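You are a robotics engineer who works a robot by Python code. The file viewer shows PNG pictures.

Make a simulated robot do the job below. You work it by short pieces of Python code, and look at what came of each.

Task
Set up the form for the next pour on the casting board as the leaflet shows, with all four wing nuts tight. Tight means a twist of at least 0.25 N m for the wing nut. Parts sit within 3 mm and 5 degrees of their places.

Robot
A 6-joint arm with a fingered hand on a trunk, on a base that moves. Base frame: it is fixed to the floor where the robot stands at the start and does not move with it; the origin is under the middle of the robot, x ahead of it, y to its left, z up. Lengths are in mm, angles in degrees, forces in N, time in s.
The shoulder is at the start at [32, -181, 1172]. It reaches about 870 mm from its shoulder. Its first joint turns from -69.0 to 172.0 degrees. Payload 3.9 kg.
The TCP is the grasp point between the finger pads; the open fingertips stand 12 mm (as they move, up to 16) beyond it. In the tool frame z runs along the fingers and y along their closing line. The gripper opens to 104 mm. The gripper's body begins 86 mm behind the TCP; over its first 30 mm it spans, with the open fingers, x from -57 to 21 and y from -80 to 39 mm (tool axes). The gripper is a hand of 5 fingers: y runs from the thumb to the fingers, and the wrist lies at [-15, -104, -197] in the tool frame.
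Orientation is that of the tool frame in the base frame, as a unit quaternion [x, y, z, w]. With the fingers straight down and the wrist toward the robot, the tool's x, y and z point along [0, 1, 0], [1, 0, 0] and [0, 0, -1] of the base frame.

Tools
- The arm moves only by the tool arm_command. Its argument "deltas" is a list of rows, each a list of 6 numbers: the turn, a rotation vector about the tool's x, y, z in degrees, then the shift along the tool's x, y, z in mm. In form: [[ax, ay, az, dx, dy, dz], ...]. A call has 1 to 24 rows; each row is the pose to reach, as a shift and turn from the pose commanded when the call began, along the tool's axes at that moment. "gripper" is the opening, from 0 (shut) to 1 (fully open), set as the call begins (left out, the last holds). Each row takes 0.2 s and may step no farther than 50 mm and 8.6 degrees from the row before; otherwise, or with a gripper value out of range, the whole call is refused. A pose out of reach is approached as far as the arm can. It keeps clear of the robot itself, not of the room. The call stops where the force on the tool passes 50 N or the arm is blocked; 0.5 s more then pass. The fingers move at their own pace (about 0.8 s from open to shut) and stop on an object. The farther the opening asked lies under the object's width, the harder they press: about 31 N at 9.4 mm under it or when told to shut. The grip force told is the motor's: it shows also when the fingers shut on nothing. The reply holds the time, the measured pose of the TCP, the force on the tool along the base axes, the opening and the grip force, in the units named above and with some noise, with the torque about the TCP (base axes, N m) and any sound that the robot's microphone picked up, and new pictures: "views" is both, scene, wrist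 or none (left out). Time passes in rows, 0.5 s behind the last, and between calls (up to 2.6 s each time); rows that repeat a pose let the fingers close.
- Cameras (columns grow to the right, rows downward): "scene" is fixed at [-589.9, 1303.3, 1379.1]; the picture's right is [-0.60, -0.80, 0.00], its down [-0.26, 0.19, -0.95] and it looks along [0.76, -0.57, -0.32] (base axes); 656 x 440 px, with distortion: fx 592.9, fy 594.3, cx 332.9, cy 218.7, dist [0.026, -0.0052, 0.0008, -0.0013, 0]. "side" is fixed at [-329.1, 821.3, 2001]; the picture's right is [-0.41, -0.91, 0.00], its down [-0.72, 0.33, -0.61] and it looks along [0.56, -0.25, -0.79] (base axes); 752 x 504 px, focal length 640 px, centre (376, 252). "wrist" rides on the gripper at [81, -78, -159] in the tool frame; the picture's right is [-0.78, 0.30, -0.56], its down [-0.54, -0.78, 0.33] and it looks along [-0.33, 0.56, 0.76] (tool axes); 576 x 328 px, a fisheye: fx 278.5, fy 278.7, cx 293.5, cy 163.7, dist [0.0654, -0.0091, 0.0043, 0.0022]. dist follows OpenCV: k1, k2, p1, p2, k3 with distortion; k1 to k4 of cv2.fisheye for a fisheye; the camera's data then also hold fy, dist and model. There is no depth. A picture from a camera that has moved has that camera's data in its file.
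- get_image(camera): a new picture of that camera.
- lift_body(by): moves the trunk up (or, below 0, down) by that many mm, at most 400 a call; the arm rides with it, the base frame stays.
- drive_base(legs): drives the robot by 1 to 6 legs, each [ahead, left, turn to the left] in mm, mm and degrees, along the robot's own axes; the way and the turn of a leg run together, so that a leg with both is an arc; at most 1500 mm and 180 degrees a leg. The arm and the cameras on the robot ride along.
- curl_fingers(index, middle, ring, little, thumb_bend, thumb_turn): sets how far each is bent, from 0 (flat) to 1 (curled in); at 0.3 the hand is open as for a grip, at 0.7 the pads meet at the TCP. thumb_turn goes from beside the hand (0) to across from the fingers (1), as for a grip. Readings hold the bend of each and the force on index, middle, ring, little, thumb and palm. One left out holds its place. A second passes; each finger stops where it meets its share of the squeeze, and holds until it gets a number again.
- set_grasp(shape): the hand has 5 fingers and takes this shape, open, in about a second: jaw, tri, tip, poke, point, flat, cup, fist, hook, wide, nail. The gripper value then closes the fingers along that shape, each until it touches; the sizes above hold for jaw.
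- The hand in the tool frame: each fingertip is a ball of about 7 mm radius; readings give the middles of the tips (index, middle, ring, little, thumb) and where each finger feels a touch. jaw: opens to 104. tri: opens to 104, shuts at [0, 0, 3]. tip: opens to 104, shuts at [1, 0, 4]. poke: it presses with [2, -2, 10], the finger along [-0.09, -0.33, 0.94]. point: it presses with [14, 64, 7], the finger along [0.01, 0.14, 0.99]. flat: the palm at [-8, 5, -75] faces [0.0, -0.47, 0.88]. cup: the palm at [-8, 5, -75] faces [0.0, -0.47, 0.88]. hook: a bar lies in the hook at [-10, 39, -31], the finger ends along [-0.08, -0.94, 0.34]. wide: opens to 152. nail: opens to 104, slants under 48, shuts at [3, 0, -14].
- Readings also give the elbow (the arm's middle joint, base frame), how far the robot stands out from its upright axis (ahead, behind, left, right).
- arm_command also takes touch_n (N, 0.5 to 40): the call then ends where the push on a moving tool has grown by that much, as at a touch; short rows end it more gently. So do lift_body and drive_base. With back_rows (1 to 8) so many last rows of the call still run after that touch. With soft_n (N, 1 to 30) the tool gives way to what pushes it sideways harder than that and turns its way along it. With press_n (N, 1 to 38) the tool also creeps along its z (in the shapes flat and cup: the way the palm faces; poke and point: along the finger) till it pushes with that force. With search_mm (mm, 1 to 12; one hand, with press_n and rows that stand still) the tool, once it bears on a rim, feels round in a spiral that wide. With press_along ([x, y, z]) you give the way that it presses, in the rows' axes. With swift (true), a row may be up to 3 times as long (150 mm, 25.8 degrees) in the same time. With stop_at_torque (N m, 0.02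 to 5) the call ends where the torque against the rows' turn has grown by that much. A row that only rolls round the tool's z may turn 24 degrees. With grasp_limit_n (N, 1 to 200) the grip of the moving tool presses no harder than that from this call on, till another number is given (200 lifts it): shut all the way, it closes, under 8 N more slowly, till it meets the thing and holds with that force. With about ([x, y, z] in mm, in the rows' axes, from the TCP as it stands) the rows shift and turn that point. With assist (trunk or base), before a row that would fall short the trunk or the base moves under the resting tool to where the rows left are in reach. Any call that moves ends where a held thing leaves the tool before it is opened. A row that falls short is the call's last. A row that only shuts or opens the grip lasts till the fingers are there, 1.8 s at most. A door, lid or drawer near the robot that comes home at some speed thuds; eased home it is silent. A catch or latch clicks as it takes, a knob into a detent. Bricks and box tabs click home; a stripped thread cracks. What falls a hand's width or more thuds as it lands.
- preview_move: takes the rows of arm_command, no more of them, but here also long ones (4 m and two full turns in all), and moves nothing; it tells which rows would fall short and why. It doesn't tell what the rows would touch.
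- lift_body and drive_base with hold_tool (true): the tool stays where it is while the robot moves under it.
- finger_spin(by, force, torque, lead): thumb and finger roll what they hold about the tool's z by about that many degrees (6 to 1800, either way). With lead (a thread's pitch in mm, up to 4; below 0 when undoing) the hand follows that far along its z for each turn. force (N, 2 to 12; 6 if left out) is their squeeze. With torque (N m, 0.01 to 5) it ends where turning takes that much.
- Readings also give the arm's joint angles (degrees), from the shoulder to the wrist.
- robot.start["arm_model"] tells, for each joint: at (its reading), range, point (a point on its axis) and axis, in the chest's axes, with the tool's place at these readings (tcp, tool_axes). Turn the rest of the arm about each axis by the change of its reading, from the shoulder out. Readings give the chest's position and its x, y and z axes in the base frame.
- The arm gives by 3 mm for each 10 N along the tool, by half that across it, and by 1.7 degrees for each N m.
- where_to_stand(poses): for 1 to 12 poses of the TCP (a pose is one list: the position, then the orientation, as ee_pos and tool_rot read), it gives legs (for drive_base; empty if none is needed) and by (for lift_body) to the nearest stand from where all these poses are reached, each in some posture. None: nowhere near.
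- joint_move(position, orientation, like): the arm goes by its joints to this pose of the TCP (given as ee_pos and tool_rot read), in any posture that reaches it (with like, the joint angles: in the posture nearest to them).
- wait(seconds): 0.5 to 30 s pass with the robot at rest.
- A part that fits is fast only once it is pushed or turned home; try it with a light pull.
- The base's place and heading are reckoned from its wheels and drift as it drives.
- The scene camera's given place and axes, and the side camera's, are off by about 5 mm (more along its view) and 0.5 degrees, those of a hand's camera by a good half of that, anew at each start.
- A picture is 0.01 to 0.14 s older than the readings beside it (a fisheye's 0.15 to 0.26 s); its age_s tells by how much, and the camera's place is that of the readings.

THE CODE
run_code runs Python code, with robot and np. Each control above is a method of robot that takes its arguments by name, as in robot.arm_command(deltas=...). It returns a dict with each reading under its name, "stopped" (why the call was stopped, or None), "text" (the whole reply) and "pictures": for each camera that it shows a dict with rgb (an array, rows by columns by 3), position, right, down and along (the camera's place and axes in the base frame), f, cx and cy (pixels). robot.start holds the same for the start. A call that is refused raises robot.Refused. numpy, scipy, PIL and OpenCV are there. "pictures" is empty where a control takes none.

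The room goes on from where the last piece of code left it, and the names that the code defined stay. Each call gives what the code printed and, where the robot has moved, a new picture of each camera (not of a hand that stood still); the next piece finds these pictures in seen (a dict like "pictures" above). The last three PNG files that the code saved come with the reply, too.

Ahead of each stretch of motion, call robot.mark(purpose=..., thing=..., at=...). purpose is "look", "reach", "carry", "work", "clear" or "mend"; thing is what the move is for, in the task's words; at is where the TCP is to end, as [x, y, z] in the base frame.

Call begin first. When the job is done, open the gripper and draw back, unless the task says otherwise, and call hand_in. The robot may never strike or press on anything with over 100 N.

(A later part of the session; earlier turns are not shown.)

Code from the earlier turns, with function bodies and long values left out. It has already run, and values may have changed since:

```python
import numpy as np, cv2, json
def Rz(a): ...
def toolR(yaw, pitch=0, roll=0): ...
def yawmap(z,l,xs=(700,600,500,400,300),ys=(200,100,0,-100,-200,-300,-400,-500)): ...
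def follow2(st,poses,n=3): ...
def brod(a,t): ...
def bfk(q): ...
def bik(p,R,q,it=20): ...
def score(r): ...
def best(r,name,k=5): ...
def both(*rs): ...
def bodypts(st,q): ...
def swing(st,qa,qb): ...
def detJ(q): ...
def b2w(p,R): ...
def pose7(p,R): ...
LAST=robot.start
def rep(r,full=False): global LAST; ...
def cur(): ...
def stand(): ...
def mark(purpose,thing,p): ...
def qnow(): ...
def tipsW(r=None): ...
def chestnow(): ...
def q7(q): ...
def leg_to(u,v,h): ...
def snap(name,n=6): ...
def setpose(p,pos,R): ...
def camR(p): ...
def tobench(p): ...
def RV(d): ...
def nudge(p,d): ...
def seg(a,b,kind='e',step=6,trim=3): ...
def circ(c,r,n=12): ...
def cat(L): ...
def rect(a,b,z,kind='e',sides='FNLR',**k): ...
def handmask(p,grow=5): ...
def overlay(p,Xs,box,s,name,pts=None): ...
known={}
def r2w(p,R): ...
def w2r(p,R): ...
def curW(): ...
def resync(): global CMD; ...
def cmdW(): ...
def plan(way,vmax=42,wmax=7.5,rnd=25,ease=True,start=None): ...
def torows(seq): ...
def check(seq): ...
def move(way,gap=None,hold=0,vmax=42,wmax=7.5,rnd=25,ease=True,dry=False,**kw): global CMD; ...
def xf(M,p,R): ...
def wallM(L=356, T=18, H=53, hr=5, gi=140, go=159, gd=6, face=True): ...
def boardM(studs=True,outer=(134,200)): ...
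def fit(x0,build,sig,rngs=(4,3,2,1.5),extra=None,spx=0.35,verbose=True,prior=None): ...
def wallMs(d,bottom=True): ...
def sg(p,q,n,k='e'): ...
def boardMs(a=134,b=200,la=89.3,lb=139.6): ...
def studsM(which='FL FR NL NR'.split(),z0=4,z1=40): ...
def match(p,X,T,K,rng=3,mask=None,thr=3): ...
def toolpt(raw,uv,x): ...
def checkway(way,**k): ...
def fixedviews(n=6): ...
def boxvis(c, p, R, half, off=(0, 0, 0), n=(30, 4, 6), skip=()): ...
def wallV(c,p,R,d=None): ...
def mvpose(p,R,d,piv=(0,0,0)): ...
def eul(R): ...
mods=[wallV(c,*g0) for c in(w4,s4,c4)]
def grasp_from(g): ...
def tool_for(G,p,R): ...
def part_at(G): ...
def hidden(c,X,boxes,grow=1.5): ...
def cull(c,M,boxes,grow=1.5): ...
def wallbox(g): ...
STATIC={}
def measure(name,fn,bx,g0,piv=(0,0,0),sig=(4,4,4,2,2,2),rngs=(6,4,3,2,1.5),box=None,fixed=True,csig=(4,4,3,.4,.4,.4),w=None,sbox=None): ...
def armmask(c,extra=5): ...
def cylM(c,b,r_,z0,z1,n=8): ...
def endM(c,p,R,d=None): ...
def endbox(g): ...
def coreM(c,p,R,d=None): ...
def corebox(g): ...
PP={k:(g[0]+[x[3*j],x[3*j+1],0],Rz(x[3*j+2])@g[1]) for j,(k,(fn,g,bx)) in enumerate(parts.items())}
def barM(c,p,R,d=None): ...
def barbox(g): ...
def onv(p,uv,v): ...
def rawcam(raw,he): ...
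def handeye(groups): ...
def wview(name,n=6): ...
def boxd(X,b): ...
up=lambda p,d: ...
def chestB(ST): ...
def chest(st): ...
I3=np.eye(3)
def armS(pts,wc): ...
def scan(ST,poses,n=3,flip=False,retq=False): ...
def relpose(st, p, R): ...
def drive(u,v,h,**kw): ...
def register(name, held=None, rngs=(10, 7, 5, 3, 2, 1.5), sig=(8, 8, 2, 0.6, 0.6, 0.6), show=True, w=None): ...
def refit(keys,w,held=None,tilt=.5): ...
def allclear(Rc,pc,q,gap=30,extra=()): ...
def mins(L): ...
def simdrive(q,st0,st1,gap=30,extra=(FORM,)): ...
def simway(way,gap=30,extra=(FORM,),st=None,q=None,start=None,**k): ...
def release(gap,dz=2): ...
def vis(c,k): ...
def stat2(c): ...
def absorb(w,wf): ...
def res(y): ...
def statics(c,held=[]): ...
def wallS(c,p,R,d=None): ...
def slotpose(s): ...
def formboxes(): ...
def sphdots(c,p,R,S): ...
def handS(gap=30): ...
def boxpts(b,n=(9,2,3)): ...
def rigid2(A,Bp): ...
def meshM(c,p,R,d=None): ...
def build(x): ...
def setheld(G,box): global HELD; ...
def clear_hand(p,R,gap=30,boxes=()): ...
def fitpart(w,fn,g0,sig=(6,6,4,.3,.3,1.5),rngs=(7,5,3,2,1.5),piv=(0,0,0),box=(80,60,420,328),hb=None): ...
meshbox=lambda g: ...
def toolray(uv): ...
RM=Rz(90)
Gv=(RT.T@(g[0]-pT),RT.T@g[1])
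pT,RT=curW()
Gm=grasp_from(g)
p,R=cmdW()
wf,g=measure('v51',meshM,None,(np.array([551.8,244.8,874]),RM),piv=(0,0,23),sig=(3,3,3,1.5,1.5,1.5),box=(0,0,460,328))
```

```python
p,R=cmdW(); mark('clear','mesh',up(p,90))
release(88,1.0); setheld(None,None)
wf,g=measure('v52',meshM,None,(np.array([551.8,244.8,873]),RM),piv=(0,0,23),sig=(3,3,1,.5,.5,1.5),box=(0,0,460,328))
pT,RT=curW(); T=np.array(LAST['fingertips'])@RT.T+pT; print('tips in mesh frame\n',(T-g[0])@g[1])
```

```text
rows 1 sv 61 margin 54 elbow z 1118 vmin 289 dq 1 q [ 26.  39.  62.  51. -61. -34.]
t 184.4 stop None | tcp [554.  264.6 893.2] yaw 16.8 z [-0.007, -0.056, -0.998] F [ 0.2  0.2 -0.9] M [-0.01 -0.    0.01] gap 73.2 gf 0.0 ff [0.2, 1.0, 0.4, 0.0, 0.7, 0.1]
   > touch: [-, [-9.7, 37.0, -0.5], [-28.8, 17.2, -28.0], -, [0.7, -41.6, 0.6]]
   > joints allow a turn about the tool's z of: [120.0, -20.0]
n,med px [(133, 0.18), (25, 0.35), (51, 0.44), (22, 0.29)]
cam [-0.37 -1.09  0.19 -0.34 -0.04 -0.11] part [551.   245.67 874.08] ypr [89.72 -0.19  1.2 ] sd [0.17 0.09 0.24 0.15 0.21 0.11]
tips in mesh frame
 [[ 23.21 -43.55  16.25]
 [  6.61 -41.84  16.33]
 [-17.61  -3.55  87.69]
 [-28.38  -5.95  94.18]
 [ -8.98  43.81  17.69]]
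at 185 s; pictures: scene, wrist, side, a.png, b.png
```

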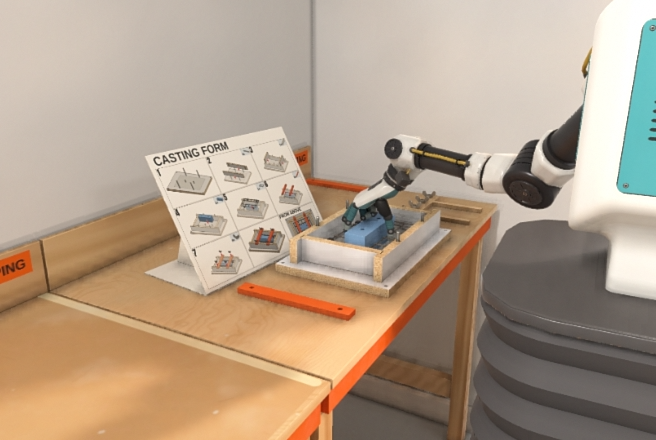

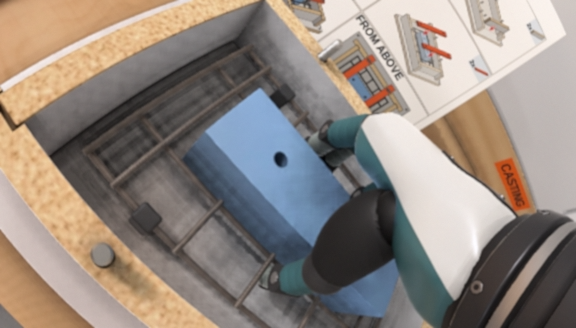

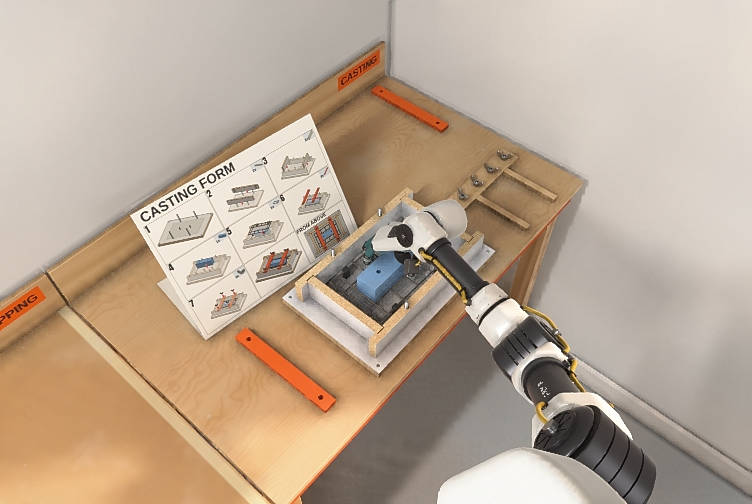

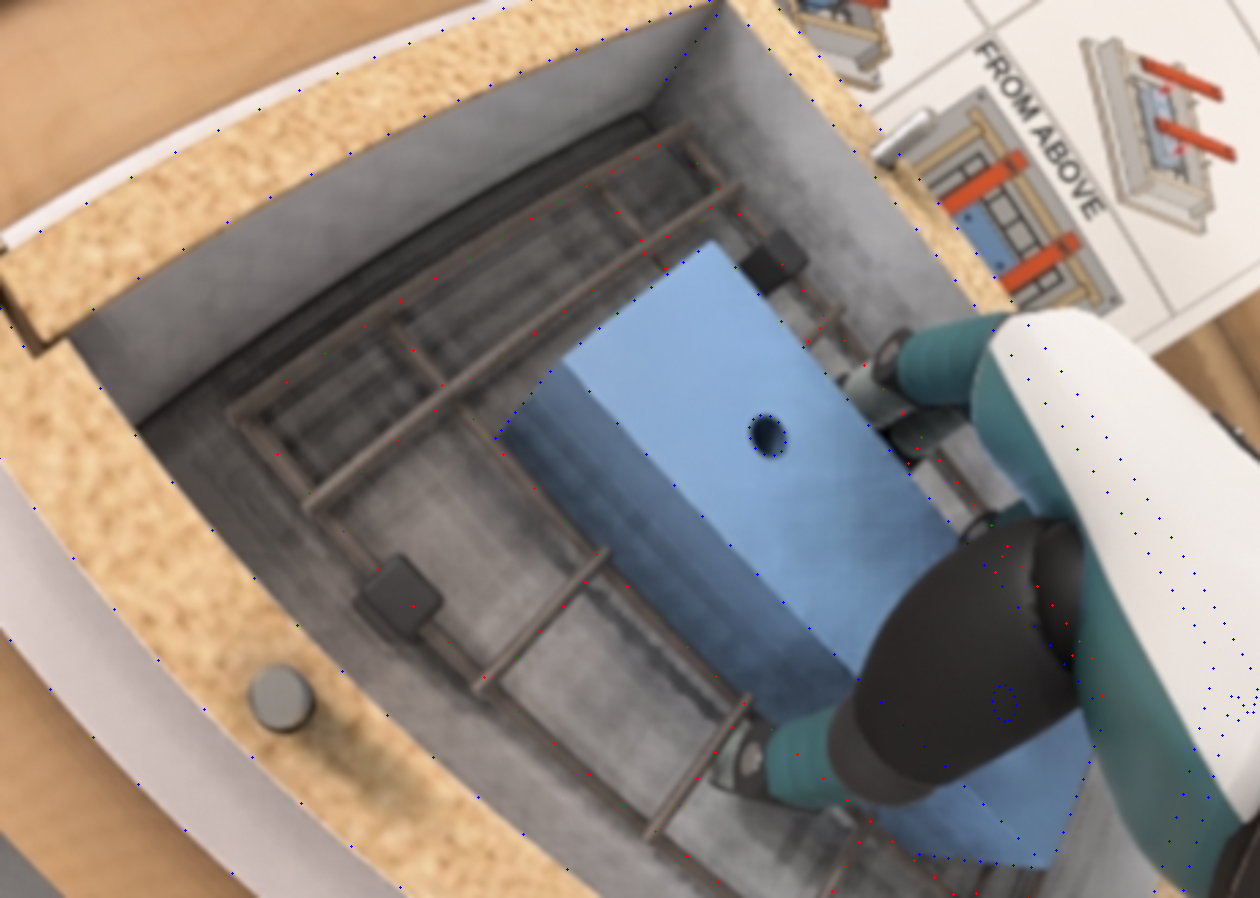

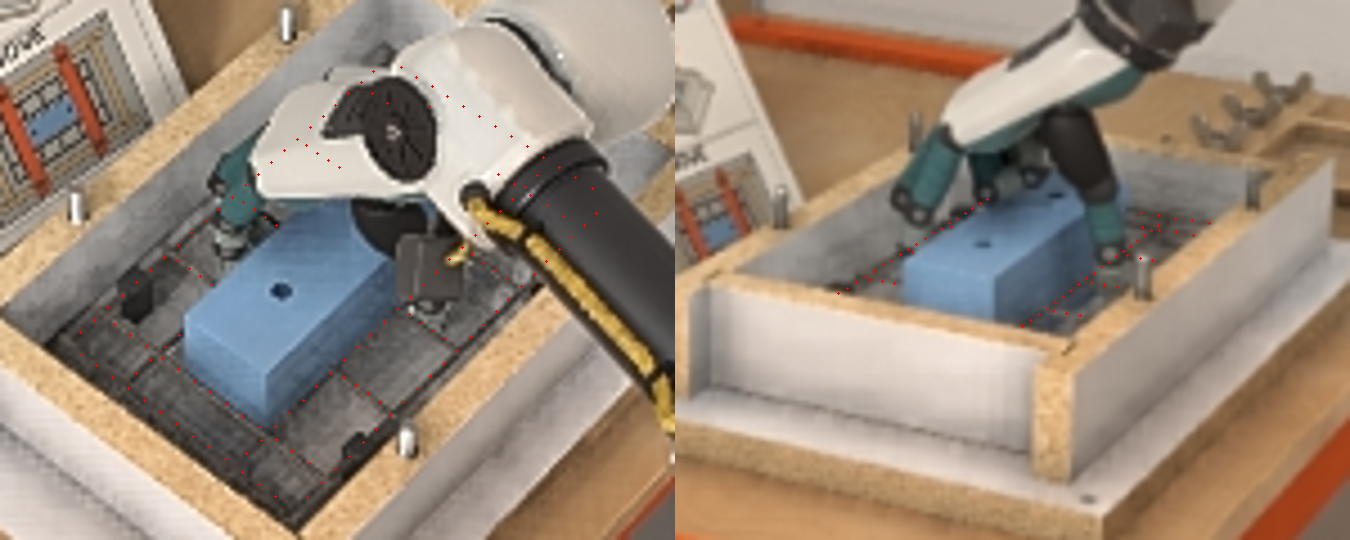

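```python
r=rep(robot.arm_command(deltas=[[0]*6]*2))
wf,g=measure('v52',meshM,None,(np.array([551.8,244.8,873]),RM),piv=(0,0,23),sig=(3,3,1,.5,.5,1.5),box=(0,0,460,328))
pT,RT=curW(); T=np.array(LAST['fingertips'])@RT.T+pT; print('tips in mesh frame\n',(T-g[0])@g[1])
```

```text
t 185.2 stop None | tcp [553.8 264.4 893.8] yaw 16.8 z [-0.007, -0.056, -0.998] F [0.9 0.1 0.3] M [-0.02  0.01  0.  ] gap 88.5 gf 0.0 ff [0.0, 0.1, 0.0, 0.1, 0.0, 0.0]
   > mean force: [-0.1, -0.38, 0.18]
   > joints allow a turn about the tool's z of: [120.0, -20.0]
n,med px [(134, 0.15), (25, 0.33), (52, 0.39), (22, 0.39)]
cam [-0.26 -1.24  0.82 -0.28 -0.11 -0.09] part [550.8  245.29 874.1 ] ypr [89.25 -0.16  1.11] sd [0.14 0.09 0.24 0.16 0.23 0.11]
tips in mesh frame
 [[ 25.78 -49.2   16.32]
 [  8.95 -53.64  18.38]
 [-18.3   -1.19  78.45]
 [-28.8   -3.31  85.72]
 [-10.7   48.51  17.87]]
at 185 s; pictures: scene, wrist, side, a.png, b.png
```

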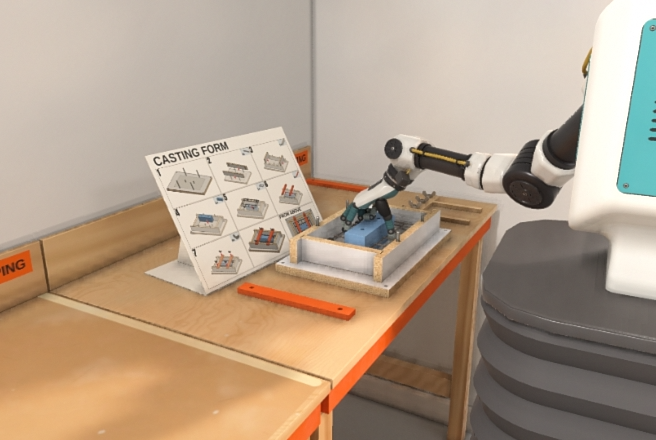

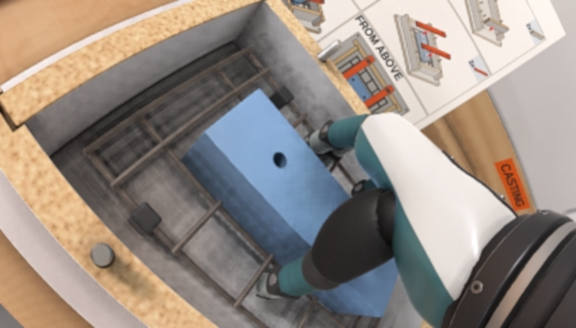

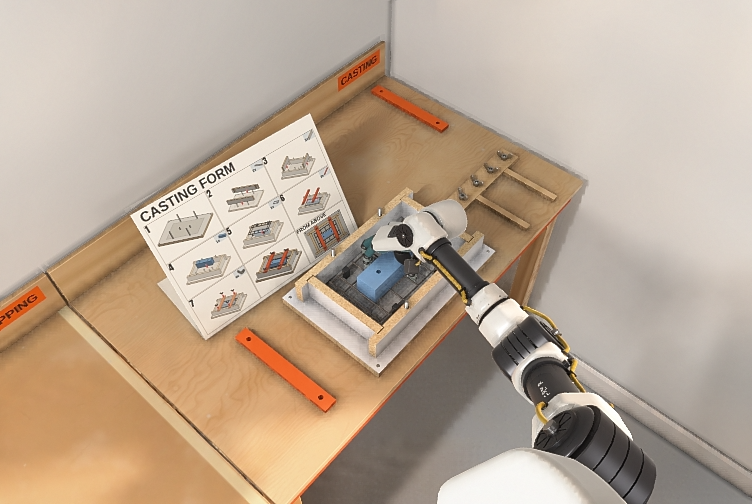

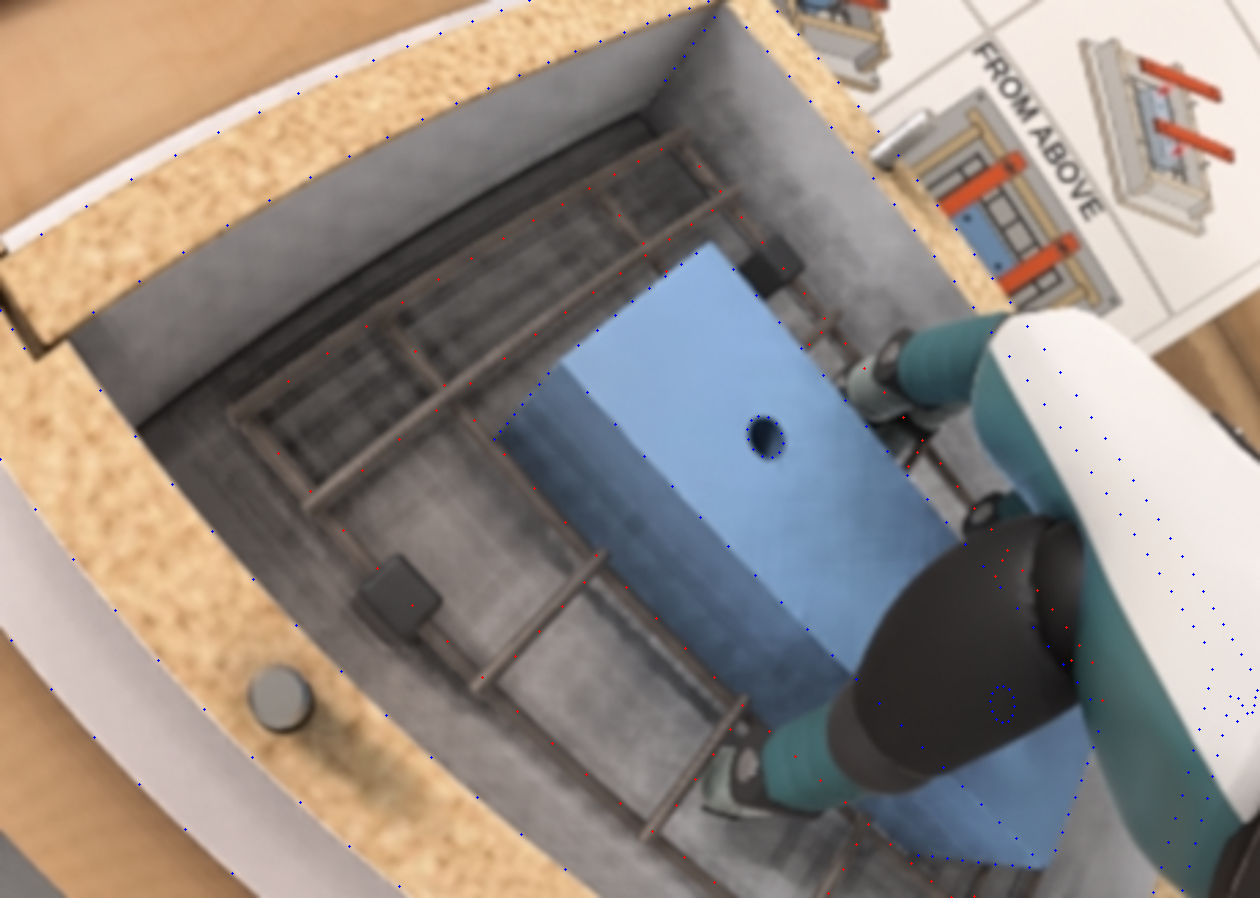

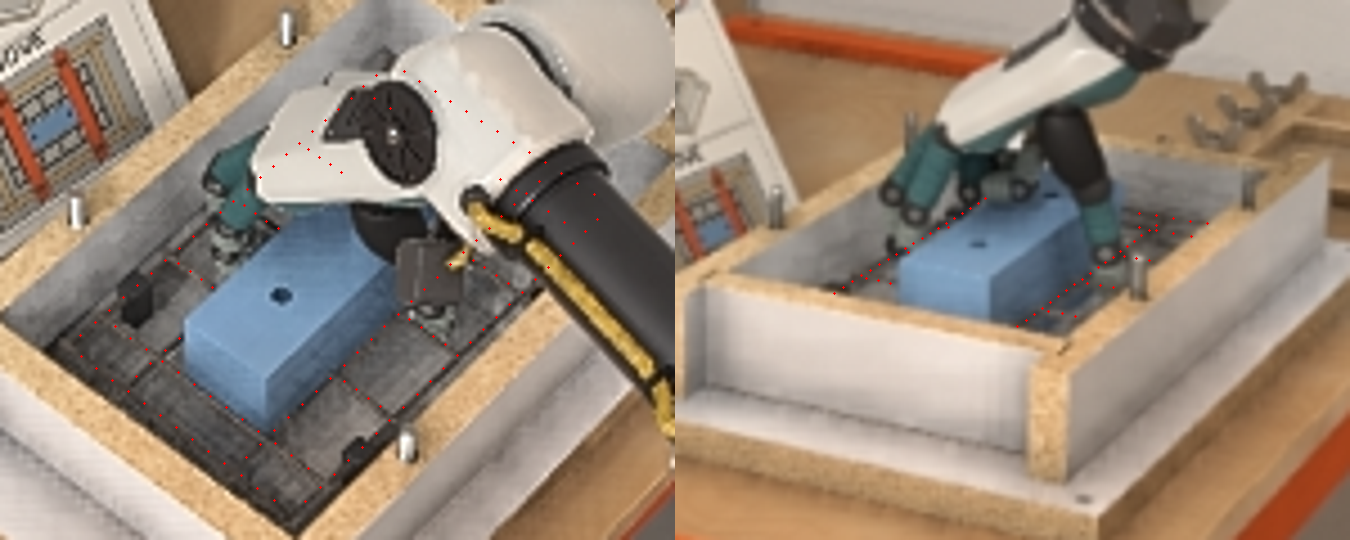

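```python
p,R=cmdW(); b1=PP['bar1']; pg=b1[0]+[0,0,10.5]; Rg=toolR(eul(b1[1])[0]-90)
print(eul(b1[1]))
way=[(up(p,75),R),(np.array([560,400,1000.]),toolR(-35)),(np.array([568,530,975.]),toolR(-80)),(up(pg,35),Rg)]
print(simway(way,88,extra=formboxes()))
move(way,dry=True)
```

```text
[1.04 0.   0.  ]
({'leaf': 88, 'room': 502, 'table': 34, 'far': 21, 'near': 19, 'eR': 111, 'eL': 51, 'coreP': 15, 'sFL': 45, 'sFR': 51, 'sNL': 51, 'sNR': 59, 'armroom': 563, 'arm': 111, 'sv': 62, 'mg': 12, 'err': 0}, array([ 38.76, -11.46,  48.39, -45.47, -94.27,  99.52]))
rows 17 sv 64 margin 12 elbow z 1057 vmin 290 dq 14 q [ 39. -11.  48. -45. -94. 100.]
every row is in reach
fingertips at the last pose, as now bent (base frame): [[302.0, 714.0, 894.0], [287.0, 706.0, 894.0], [246.0, 750.0, 954.0], [236.0, 746.0, 961.0], [248.0, 801.0, 895.0]]
at 185 s; pictures: scene, wrist, side
```

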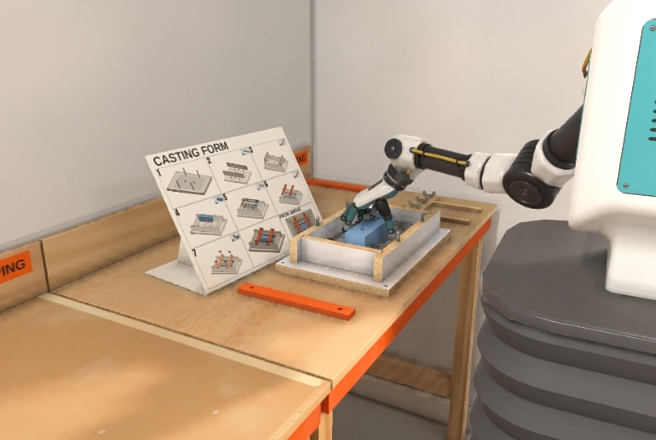

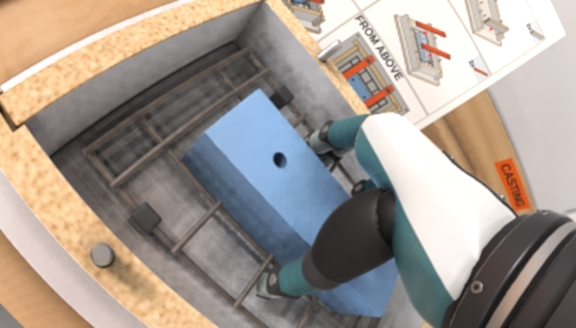

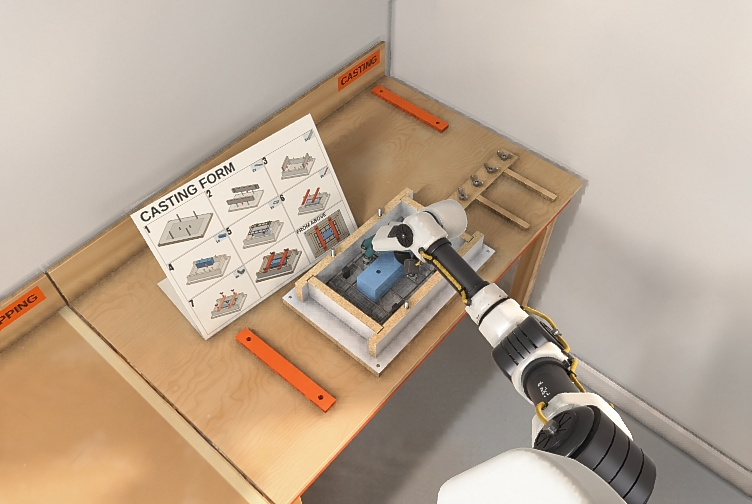

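```python
move(way[:1],vmax=28,hold=1)
w53=wview('v53')
mark('reach','bar',pg)
move(way[1:],gap=50,hold=3)
def planar(cams,fn,g0,hb,sig=(3,3,1.5),rngs=(3,2,1.5)):
    mods=[]
    for c in cams:
        m=fn(c,*g0); k=~hidden(c,xf(m,*g0)[0],hb,.5); mods.append(tuple(a[k] for a in m))
    G=lambda x:mvpose(*g0,np.array([x[0],x[1],0,0,0,x[2]]))
    x,sd=fit(np.zeros(3),lambda x:[(c,xf(m,*G(x))) for c,m in zip(cams,mods)],sig,rngs=rngs); g=G(x); print(g[0],eul(g[1]),sd); return g,mods
hb=[b for k,b in formboxes()]
w53f,_=measure('v53',None,None,None,w=w53); s,c=fixedviews()
g0=(np.array([551.5,245,873]),RM)
for cams in ([w53f],[s],[c],[w53f,s,c]): gM,mods=planar(cams,meshM,g0,hb)
overlay(w53f,[(xf(mods[0],*gM)[0],(255,0,0))],(0,0,460,328),2.7,'a.png'); overlay(s,[(xf(mods[1],*gM)[0],(255,0,0))],(290,180,500,370),6,'b.png')
```

```text
rows 5 sv 63 margin 46 elbow z 1121 vmin 290 dq 4 q [ 25.  45.  74.  53. -69. -25.]
t 186.5 stop None | tcp [554.7 264.9 970. ] yaw 16.8 z [-0.006, -0.058, -0.998] F [ 0.3 -0.  -0.5] M [0.02 0.01 0.02] gap 88.5 gf 0.0 ff [0.0, 0.1, 0.0, 0.0, 0.0, 0.1]
   > joints allow a turn about the tool's z of: [140.0, -40.0]
rows 19 sv 70 margin 12 elbow z 1057 vmin 310 dq 12 q [ 39. -11.  48. -45. -94. 100.]
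t 190.5 stop None | tcp [564.  570.8 897. ] yaw -87.6 z [0.003, 0.004, -1.0] F [-0.6  0.5 -1.1] M [-0.01  0.02 -0.01] gap 49.8 gf 0.0 ff [0.0, 0.0, 0.1, 0.1, 0.0, 0.0]
   > mean force: [0.02, -0.18, -0.76]
   > joints allow a turn about the tool's z of: [30.0, -190.0]
cam [-0.94 -1.2   1.42 -0.1  -0.27 -0.04] sd [0.2  0.15 0.13 0.04 0.04 0.03]
n,med px [(60, 0.36)]
[551.54 244.89 873.  ] [89.06  0.    0.  ] [0.09 0.09 0.09]
n,med px [(116, 0.17)]
[550.77 244.76 873.  ] [89.01  0.    0.  ] [0.13 0.16 0.1 ]
Traceback (most recent call last):
  File "code126", line 14, in <module>
    for cams in ([w53f],[s],[c],[w53f,s,c]): gM,mods=planar(cams,meshM,g0,hb)
                                                     ~~~~~~^^^^^^^^^^^^^^^^^^
  File "code126", line 10, in planar
    x,sd=fit(np.zeros(3),lambda x:[(c,xf(m,*G(x))) for c,m in zip(cams,mods)],sig,rngs=rngs); g=G(x); print(g[0],eul(g[1]),sd); return g,mods
         ~~~^^^^^^^^^^^^^^^^^^^^^^^^^^^^^^^^^^^^^^^^^^^^^^^^^^^^^^^^^^^^^^^^^^^^^^^^^^^^^^^^
  File "code26", line 10, in fit
    s=least_squares(res,x,x_scale=np.minimum(sig,1),max_nfev=40); x=s.x
  File "code26", line 8, in res
    o=np.concatenate(o); o=np.sign(o)*np.sqrt(np.log1p(o*o))   # Cauchy loss on picture terms only
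ValueError: need at least one array to concatenate
at 191 s; pictures: scene, wrist, side, a.png
```

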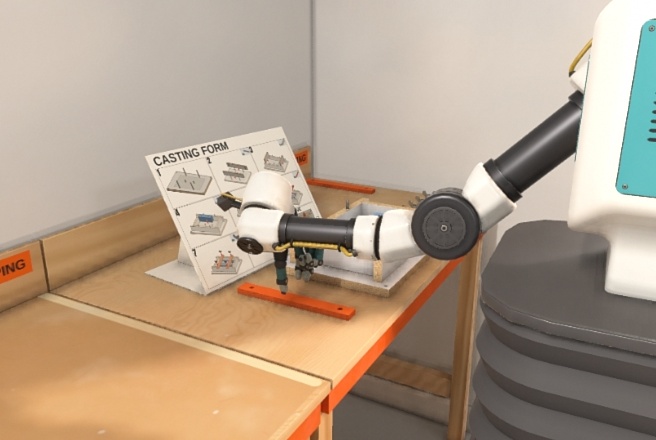

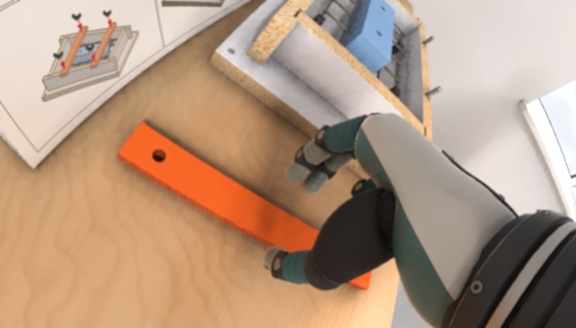

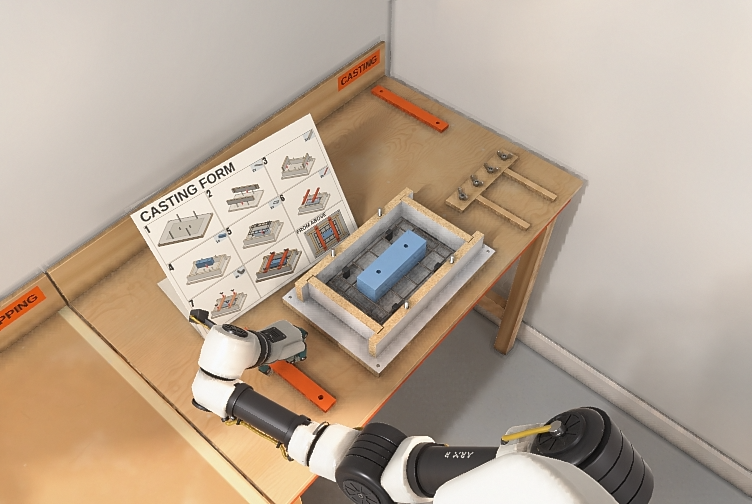

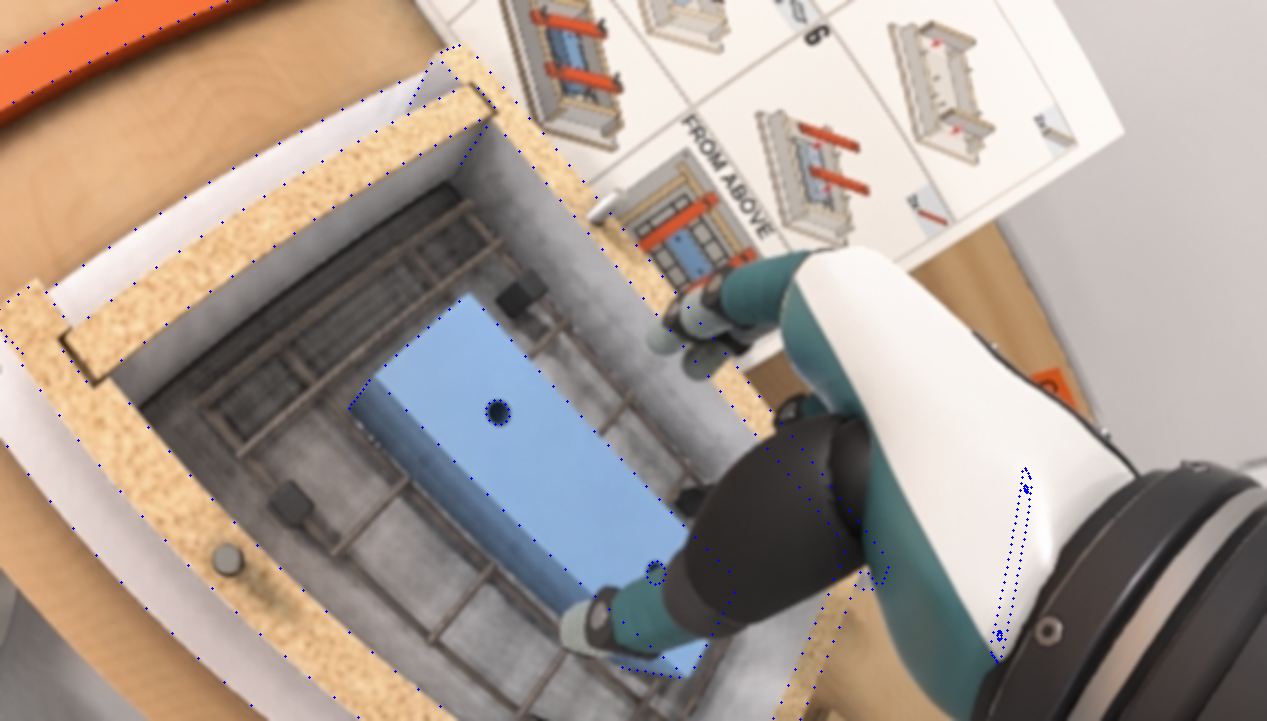

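```python
meshP=(np.array([551.2,244.8,873]),Rz(89))
w=wview('v54'); wf=register('v54',w=w,sig=(5,5,2,.5,.5,.6),rngs=(7,5,3,2,1.5))
w=wview('v54'); g=fitpart(w,barM,b1,sig=(3,3,2,.3,.3,1),box=(80,80,420,328))
pT,RT=curW(); T=np.array(LAST['fingertips'])@RT.T+pT; print('tips in bar frame\n',(T-g[0])@g[1]); print(pT-cmdW()[0])
```

```text
n,med px [(276, 0.26)]
reg: tcp shift [-1.3 -0.7  0.8] rot [-0.08 -0.15  0.01] OFF [ -2.44 -15.78   2.18] [-0.04 -0.04 -1.44]
n,med px [(62, 0.13)]
part [570.23 553.99 853.44] [ 1.14 -0.03 -0.17] sd [0.14 0.16 0.33 0.26 0.2  0.09]
tips in bar frame
 [[  8.02 -31.12  41.4 ]
 [ -9.79 -31.06  41.95]
 [-25.44   7.35 101.32]
 [-36.35   8.36 106.99]
 [  0.33  33.9   42.75]]
[ 1.37  0.62 -2.29]
at 191 s; pictures: a.png
```

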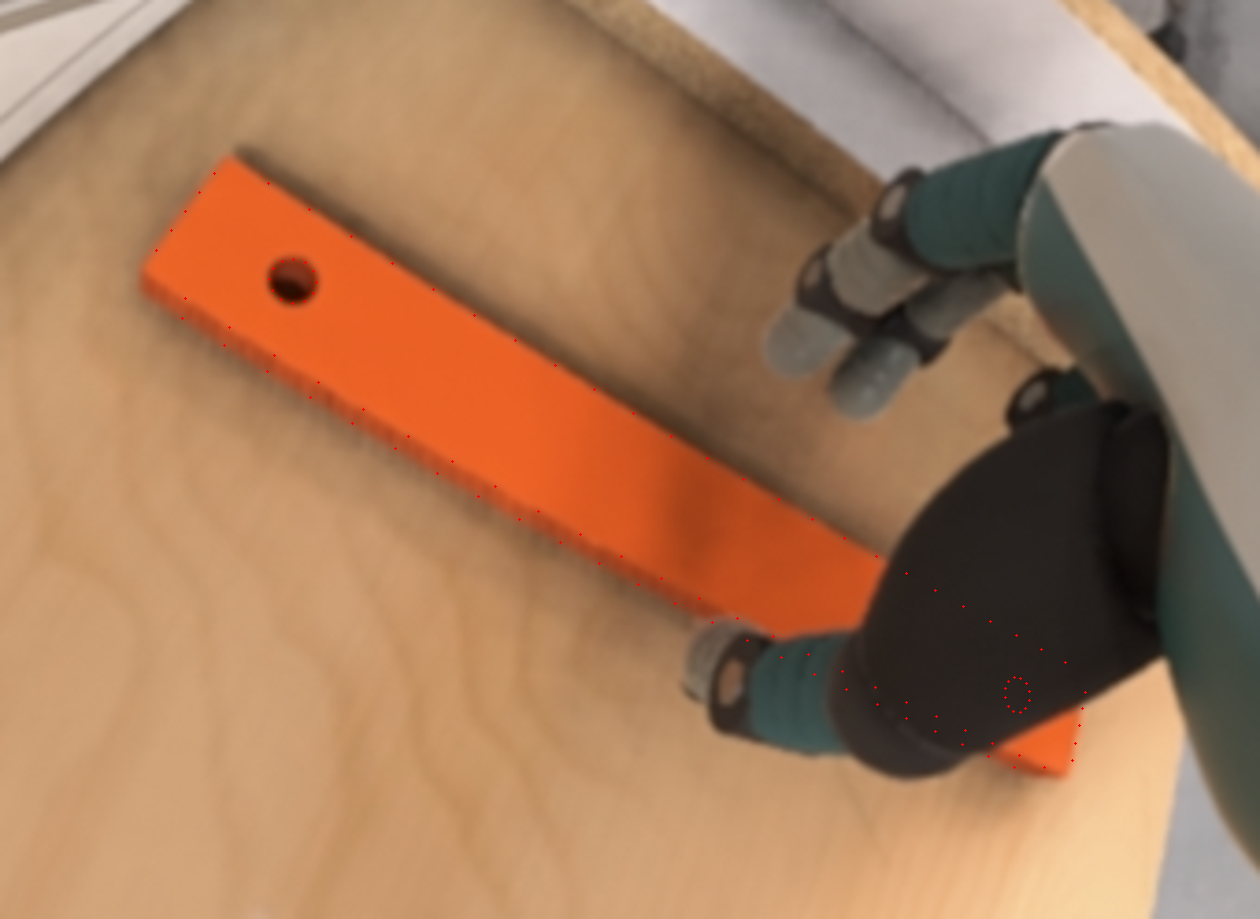

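```python
p,R=cmdW(); d=g[1]@[.5,-1.2,0]
move([(p+d+[0,0,-29],R)],vmax=16)
move([(p+d+[0,0,-39],R)],vmax=2,ease=False,touch_n=2)
pT,RT=curW(); print(pT,cmdW()[0])
```

```text
rows 3 sv 65 margin 12 elbow z 1101 vmin 649 dq 3 q [ 39. -11.  43. -45. -90. 103.]
t 191.4 stop None | tcp [563.6 569.6 868.5] yaw -87.6 z [0.002, -0.0, -1.0] F [-0.3 -0.5 -0.7] M [ 0.01 -0.02  0.  ] gap 49.8 gf 0.0 ff [0.0, 0.0, 0.0, 0.0, 0.0, 0.0]
   > joints allow a turn about the tool's z of: [20.0, -180.0]
rows 5 sv 61 margin 12 elbow z 1102 vmin 648 dq 1 q [ 39. -11.  41. -45. -89. 104.]
t 193.1 stop stopped in row 5: the force on the tool changed by as much as was asked; the commanded pose now lies on the row's line, as far along as the tool got | tcp [565.  569.  861.8] yaw -87.6 z [0.003, 0.004, -1.0] F [ 0.4 -0.1  0.4] M [0.03 0.02 0.02] gap 49.8 gf 0.1 ff [0.0, 0.1, 0.1, 0.0, 0.0, 0.1]
   > joints allow a turn about the tool's z of: [20.0, -180.0]
   > stopped in row 5: the force on the tool changed by as much as was asked; the commanded pose now lies on the row's line, as far along as the tool got
[570.72 552.8  863.8 ] [570.72 552.8  863.8 ]
at 193 s; pictures: scene, wrist, side
```

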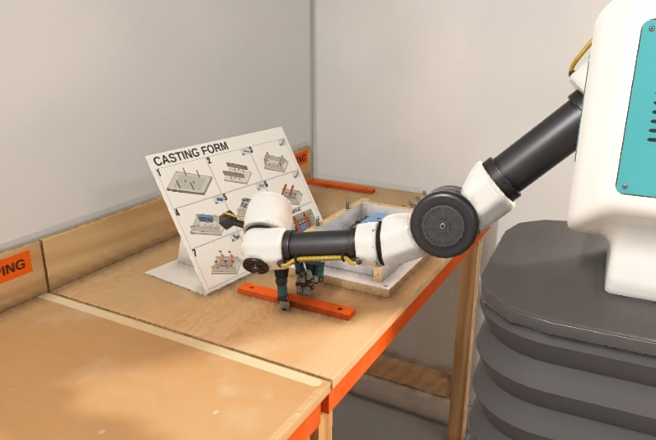

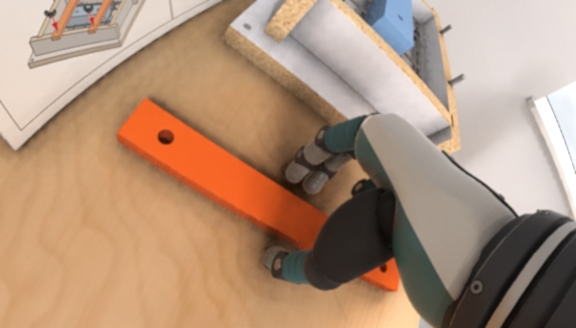

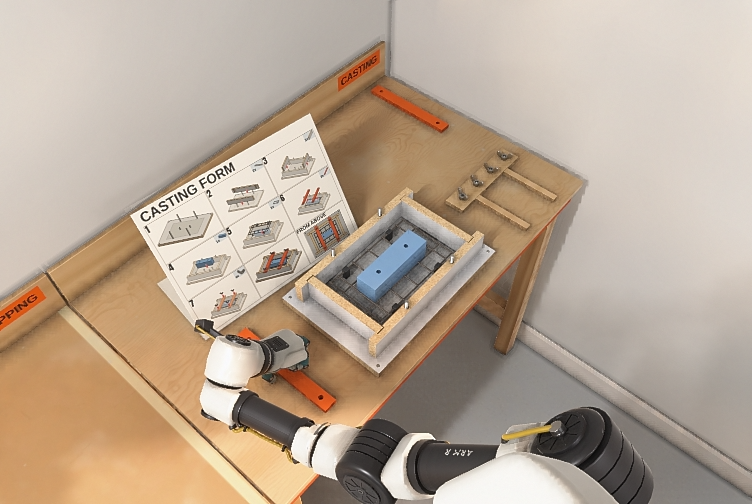

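```python
r=rep(robot.arm_command(deltas=[[0]*6]*2,gripper=0,grasp_limit_n=24)); print(r['fingertips'])
if r['grasp_force']<18: r=rep(robot.arm_command(deltas=[[0]*6]*3))
STATIC.pop('bar1',None)
Gb=grasp_from(g); setheld(Gb,barbox); p,R=cmdW()
mark('carry','bar',(552,320,937))
move([(up(p,16),R)],vmax=8,hold=3)
w=wview('v55'); g=fitpart(w,barM,part_at(Gb),sig=(3,3,2,4,3,3),box=(80,80,420,328),piv=(0,0,6))
```

```text
t 194.3 stop None | tcp [564.9 568.7 862.3] yaw -87.6 z [0.004, 0.001, -1.0] F [-0.1  0.   0.3] M [-0.02 -0.02 -0.01] gap 24.3 gf 24.5 ff [3.5, 1.0, 0.0, 0.0, 3.6, 0.0]
   > mean force: [0.11, 0.04, -0.08]
   > touch: [[8.9, 13.7, 6.0], [-7.5, 12.9, 3.9], -, -, [-0.5, -17.8, 3.4]]
   > joints allow a turn about the tool's z of: [20.0, -180.0]
[[9.0, 18.0, 5.9], [-7.8, 18.0, 4.5], [-25.0, -7.0, -55.5], [-35.8, -8.1, -61.5], [-0.5, -23.5, 2.9]]
rows 6 sv 62 margin 12 elbow z 1103 vmin 648 dq 2 q [ 39. -11.  44. -45. -91. 102.]
t 195.8 stop None | tcp [564.  568.5 877.7] yaw -87.6 z [0.003, 0.004, -1.0] F [ 0.2  0.5 -0.7] M [ 0.01 -0.   -0.03] gap 21.9 gf 24.0 ff [12.2, 10.7, 0.1, 0.0, 23.0, 0.0]
   > mean force: [0.05, -0.11, -0.58]
   > touch: [[8.2, 14.0, 4.5], [-10.3, 13.4, 3.8], -, -, [-0.2, -15.8, 2.9]]
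   > joints allow a turn about the tool's z of: [20.0, -190.0]
n,med px [(59, 0.15)]
part [568.23 553.34 870.91] [ 0.56 -1.22  0.01] sd [0.14 0.14 0.25 0.58 0.19 0.09]
at 196 s; pictures: scene, wrist, side, a.png
```

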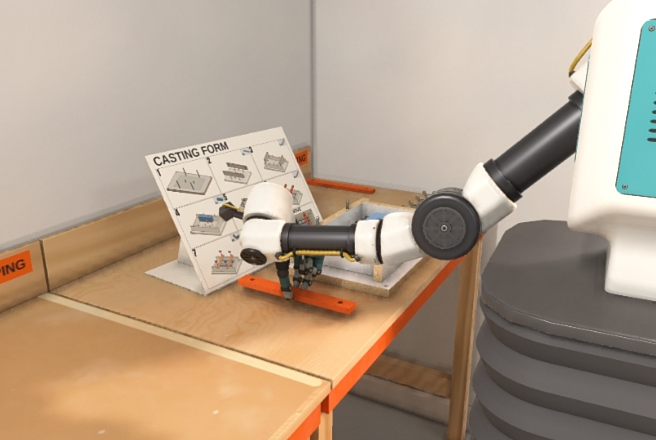

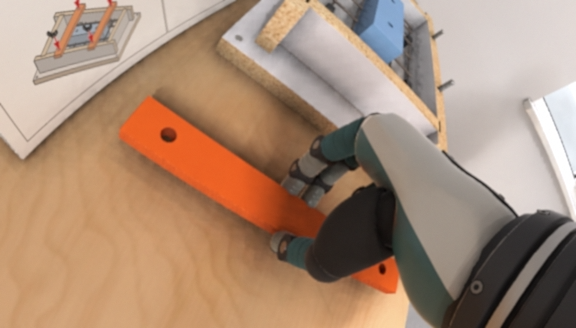

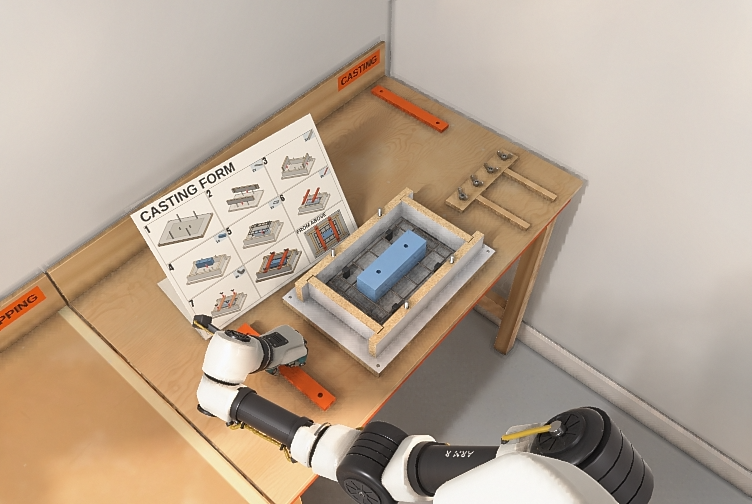

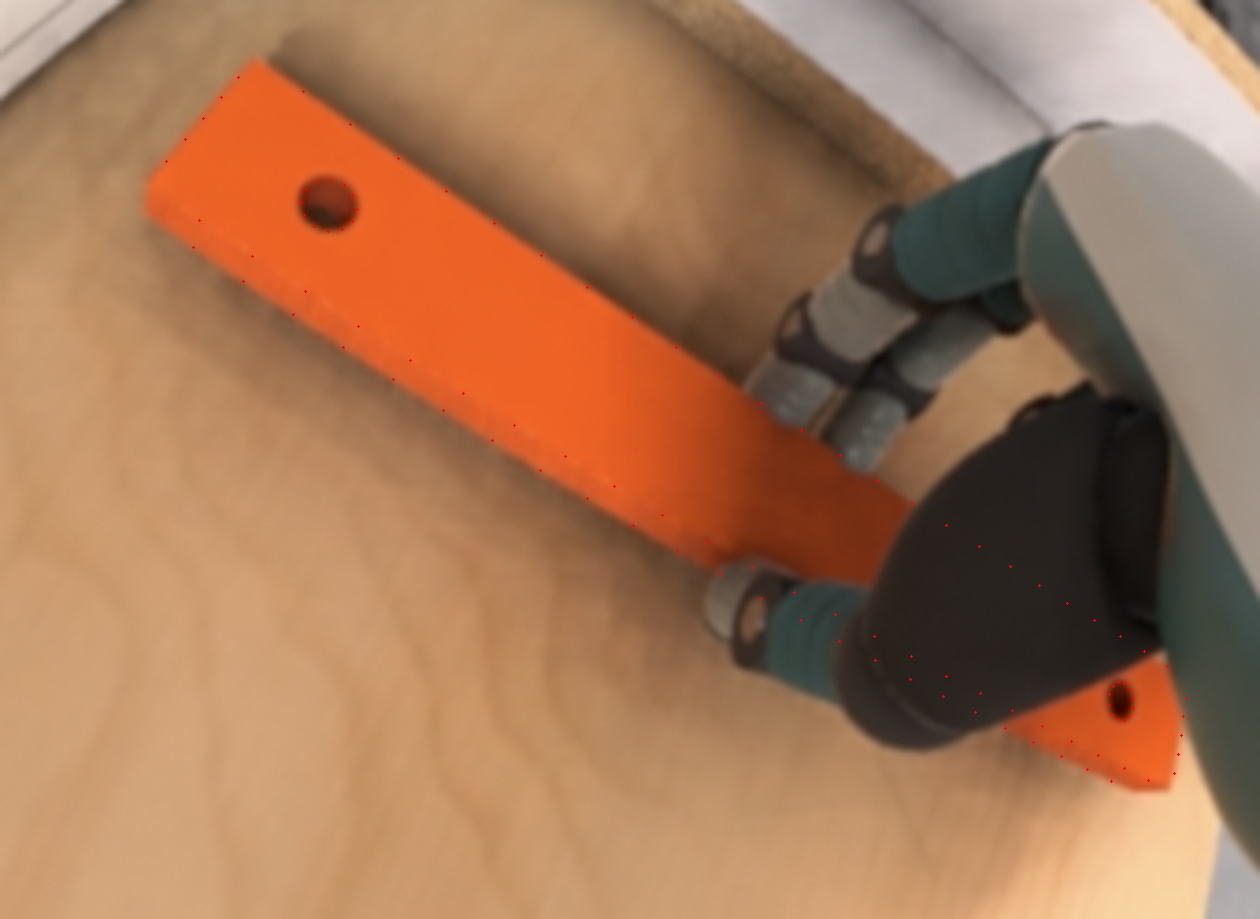

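```python
Gb=grasp_from(g); setheld(Gb,barbox)
print(known)
way=[tool_for(Gb,(562,520,958),I3),tool_for(Gb,(553,400,975),I3),tool_for(Gb,(552,320,961),I3)]
o,q=simway(way,25,extra=formboxes()); print(o)
assert min(o[k] for k in o if k.startswith('H:'))>8 and o['sv']>40
move(way,hold=3,vmax=38)
wf,g=measure('v56',barM,barbox,part_at(Gb),piv=(0,0,6),sig=(3,3,3,3,2,2),box=(60,60,460,328),sbox=80)
```

```text
{'screwFL': array([674. , 433. , 873.3]), 'lineFL': array([641.3, 384.6, 873. ]), 'baseFL': array([651.4, 320. , 873. ]), 'screwFR': array([674. ,  57. , 873.3]), 'lineFR': array([641.3, 105.4, 873. ]), 'baseFR': array([651.4, 170. , 873. ]), 'screwNL': array([430. , 433. , 873.3]), 'lineNL': array([462.7, 384.6, 873. ]), 'baseNL': array([452.6, 320. , 873. ]), 'screwNR': array([430. ,  57. , 873.3]), 'lineNR': array([462.7, 105.4, 873. ]), 'baseNR': array([452.6, 170. , 873. ]), 'pinLb': array([552., 290., 873.]), 'pinRb': array([552., 200., 873.])}
{'leaf': 147, 'room': 600, 'table': 20, 'far': 85, 'near': 67, 'eR': 179, 'eL': 42, 'coreP': 32, 'sFL': 82, 'sFR': 139, 'sNL': 58, 'sNR': 129, 'H:leaf': 43, 'H:room': 638, 'H:far': 35, 'H:near': 35, 'H:eR': 204, 'H:eL': 43, 'H:coreP': 35, 'H:sFL': 12, 'H:sFR': 132, 'H:sNL': 12, 'H:sNR': 132, 'armroom': 756, 'arm': 111, 'sv': 69, 'mg': 11, 'err': 0}
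rows 12 sv 73 margin 11 elbow z 1094 vmin 488 dq 7 q [ 38.  15.  62. -25. -97.  80.]
t 198.3 stop None | tcp [555.9 335.2 967.9] yaw -87.9 z [-0.016, -0.001, -1.0] F [-0.1 -0.6 -0.7] M [-0.03 -0.01 -0.01] gap 21.8 gf 23.8 ff [12.3, 10.9, 0.0, 0.0, 23.2, 0.1]
   > mean force: [0.3, -0.38, -0.76]
   > touch: [[8.5, 14.2, 3.8], [-10.2, 13.5, 4.4], -, -, [0.0, -15.9, 2.4]]
   > joints allow a turn about the tool's z of: [40.0, -160.0]
n,med px [(244, 0.32), (57, 0.14), (43, 0.14), (82, 0.29)]
cam [ 1.58 -0.74 -2.31 -0.2   0.41 -0.19] part [555.19 321.67 960.6 ] ypr [0.16 0.06 2.52] sd [0.1  0.11 0.13 0.35 0.08 0.06]
at 198 s; pictures: scene, wrist, side, a.png, b.png
```

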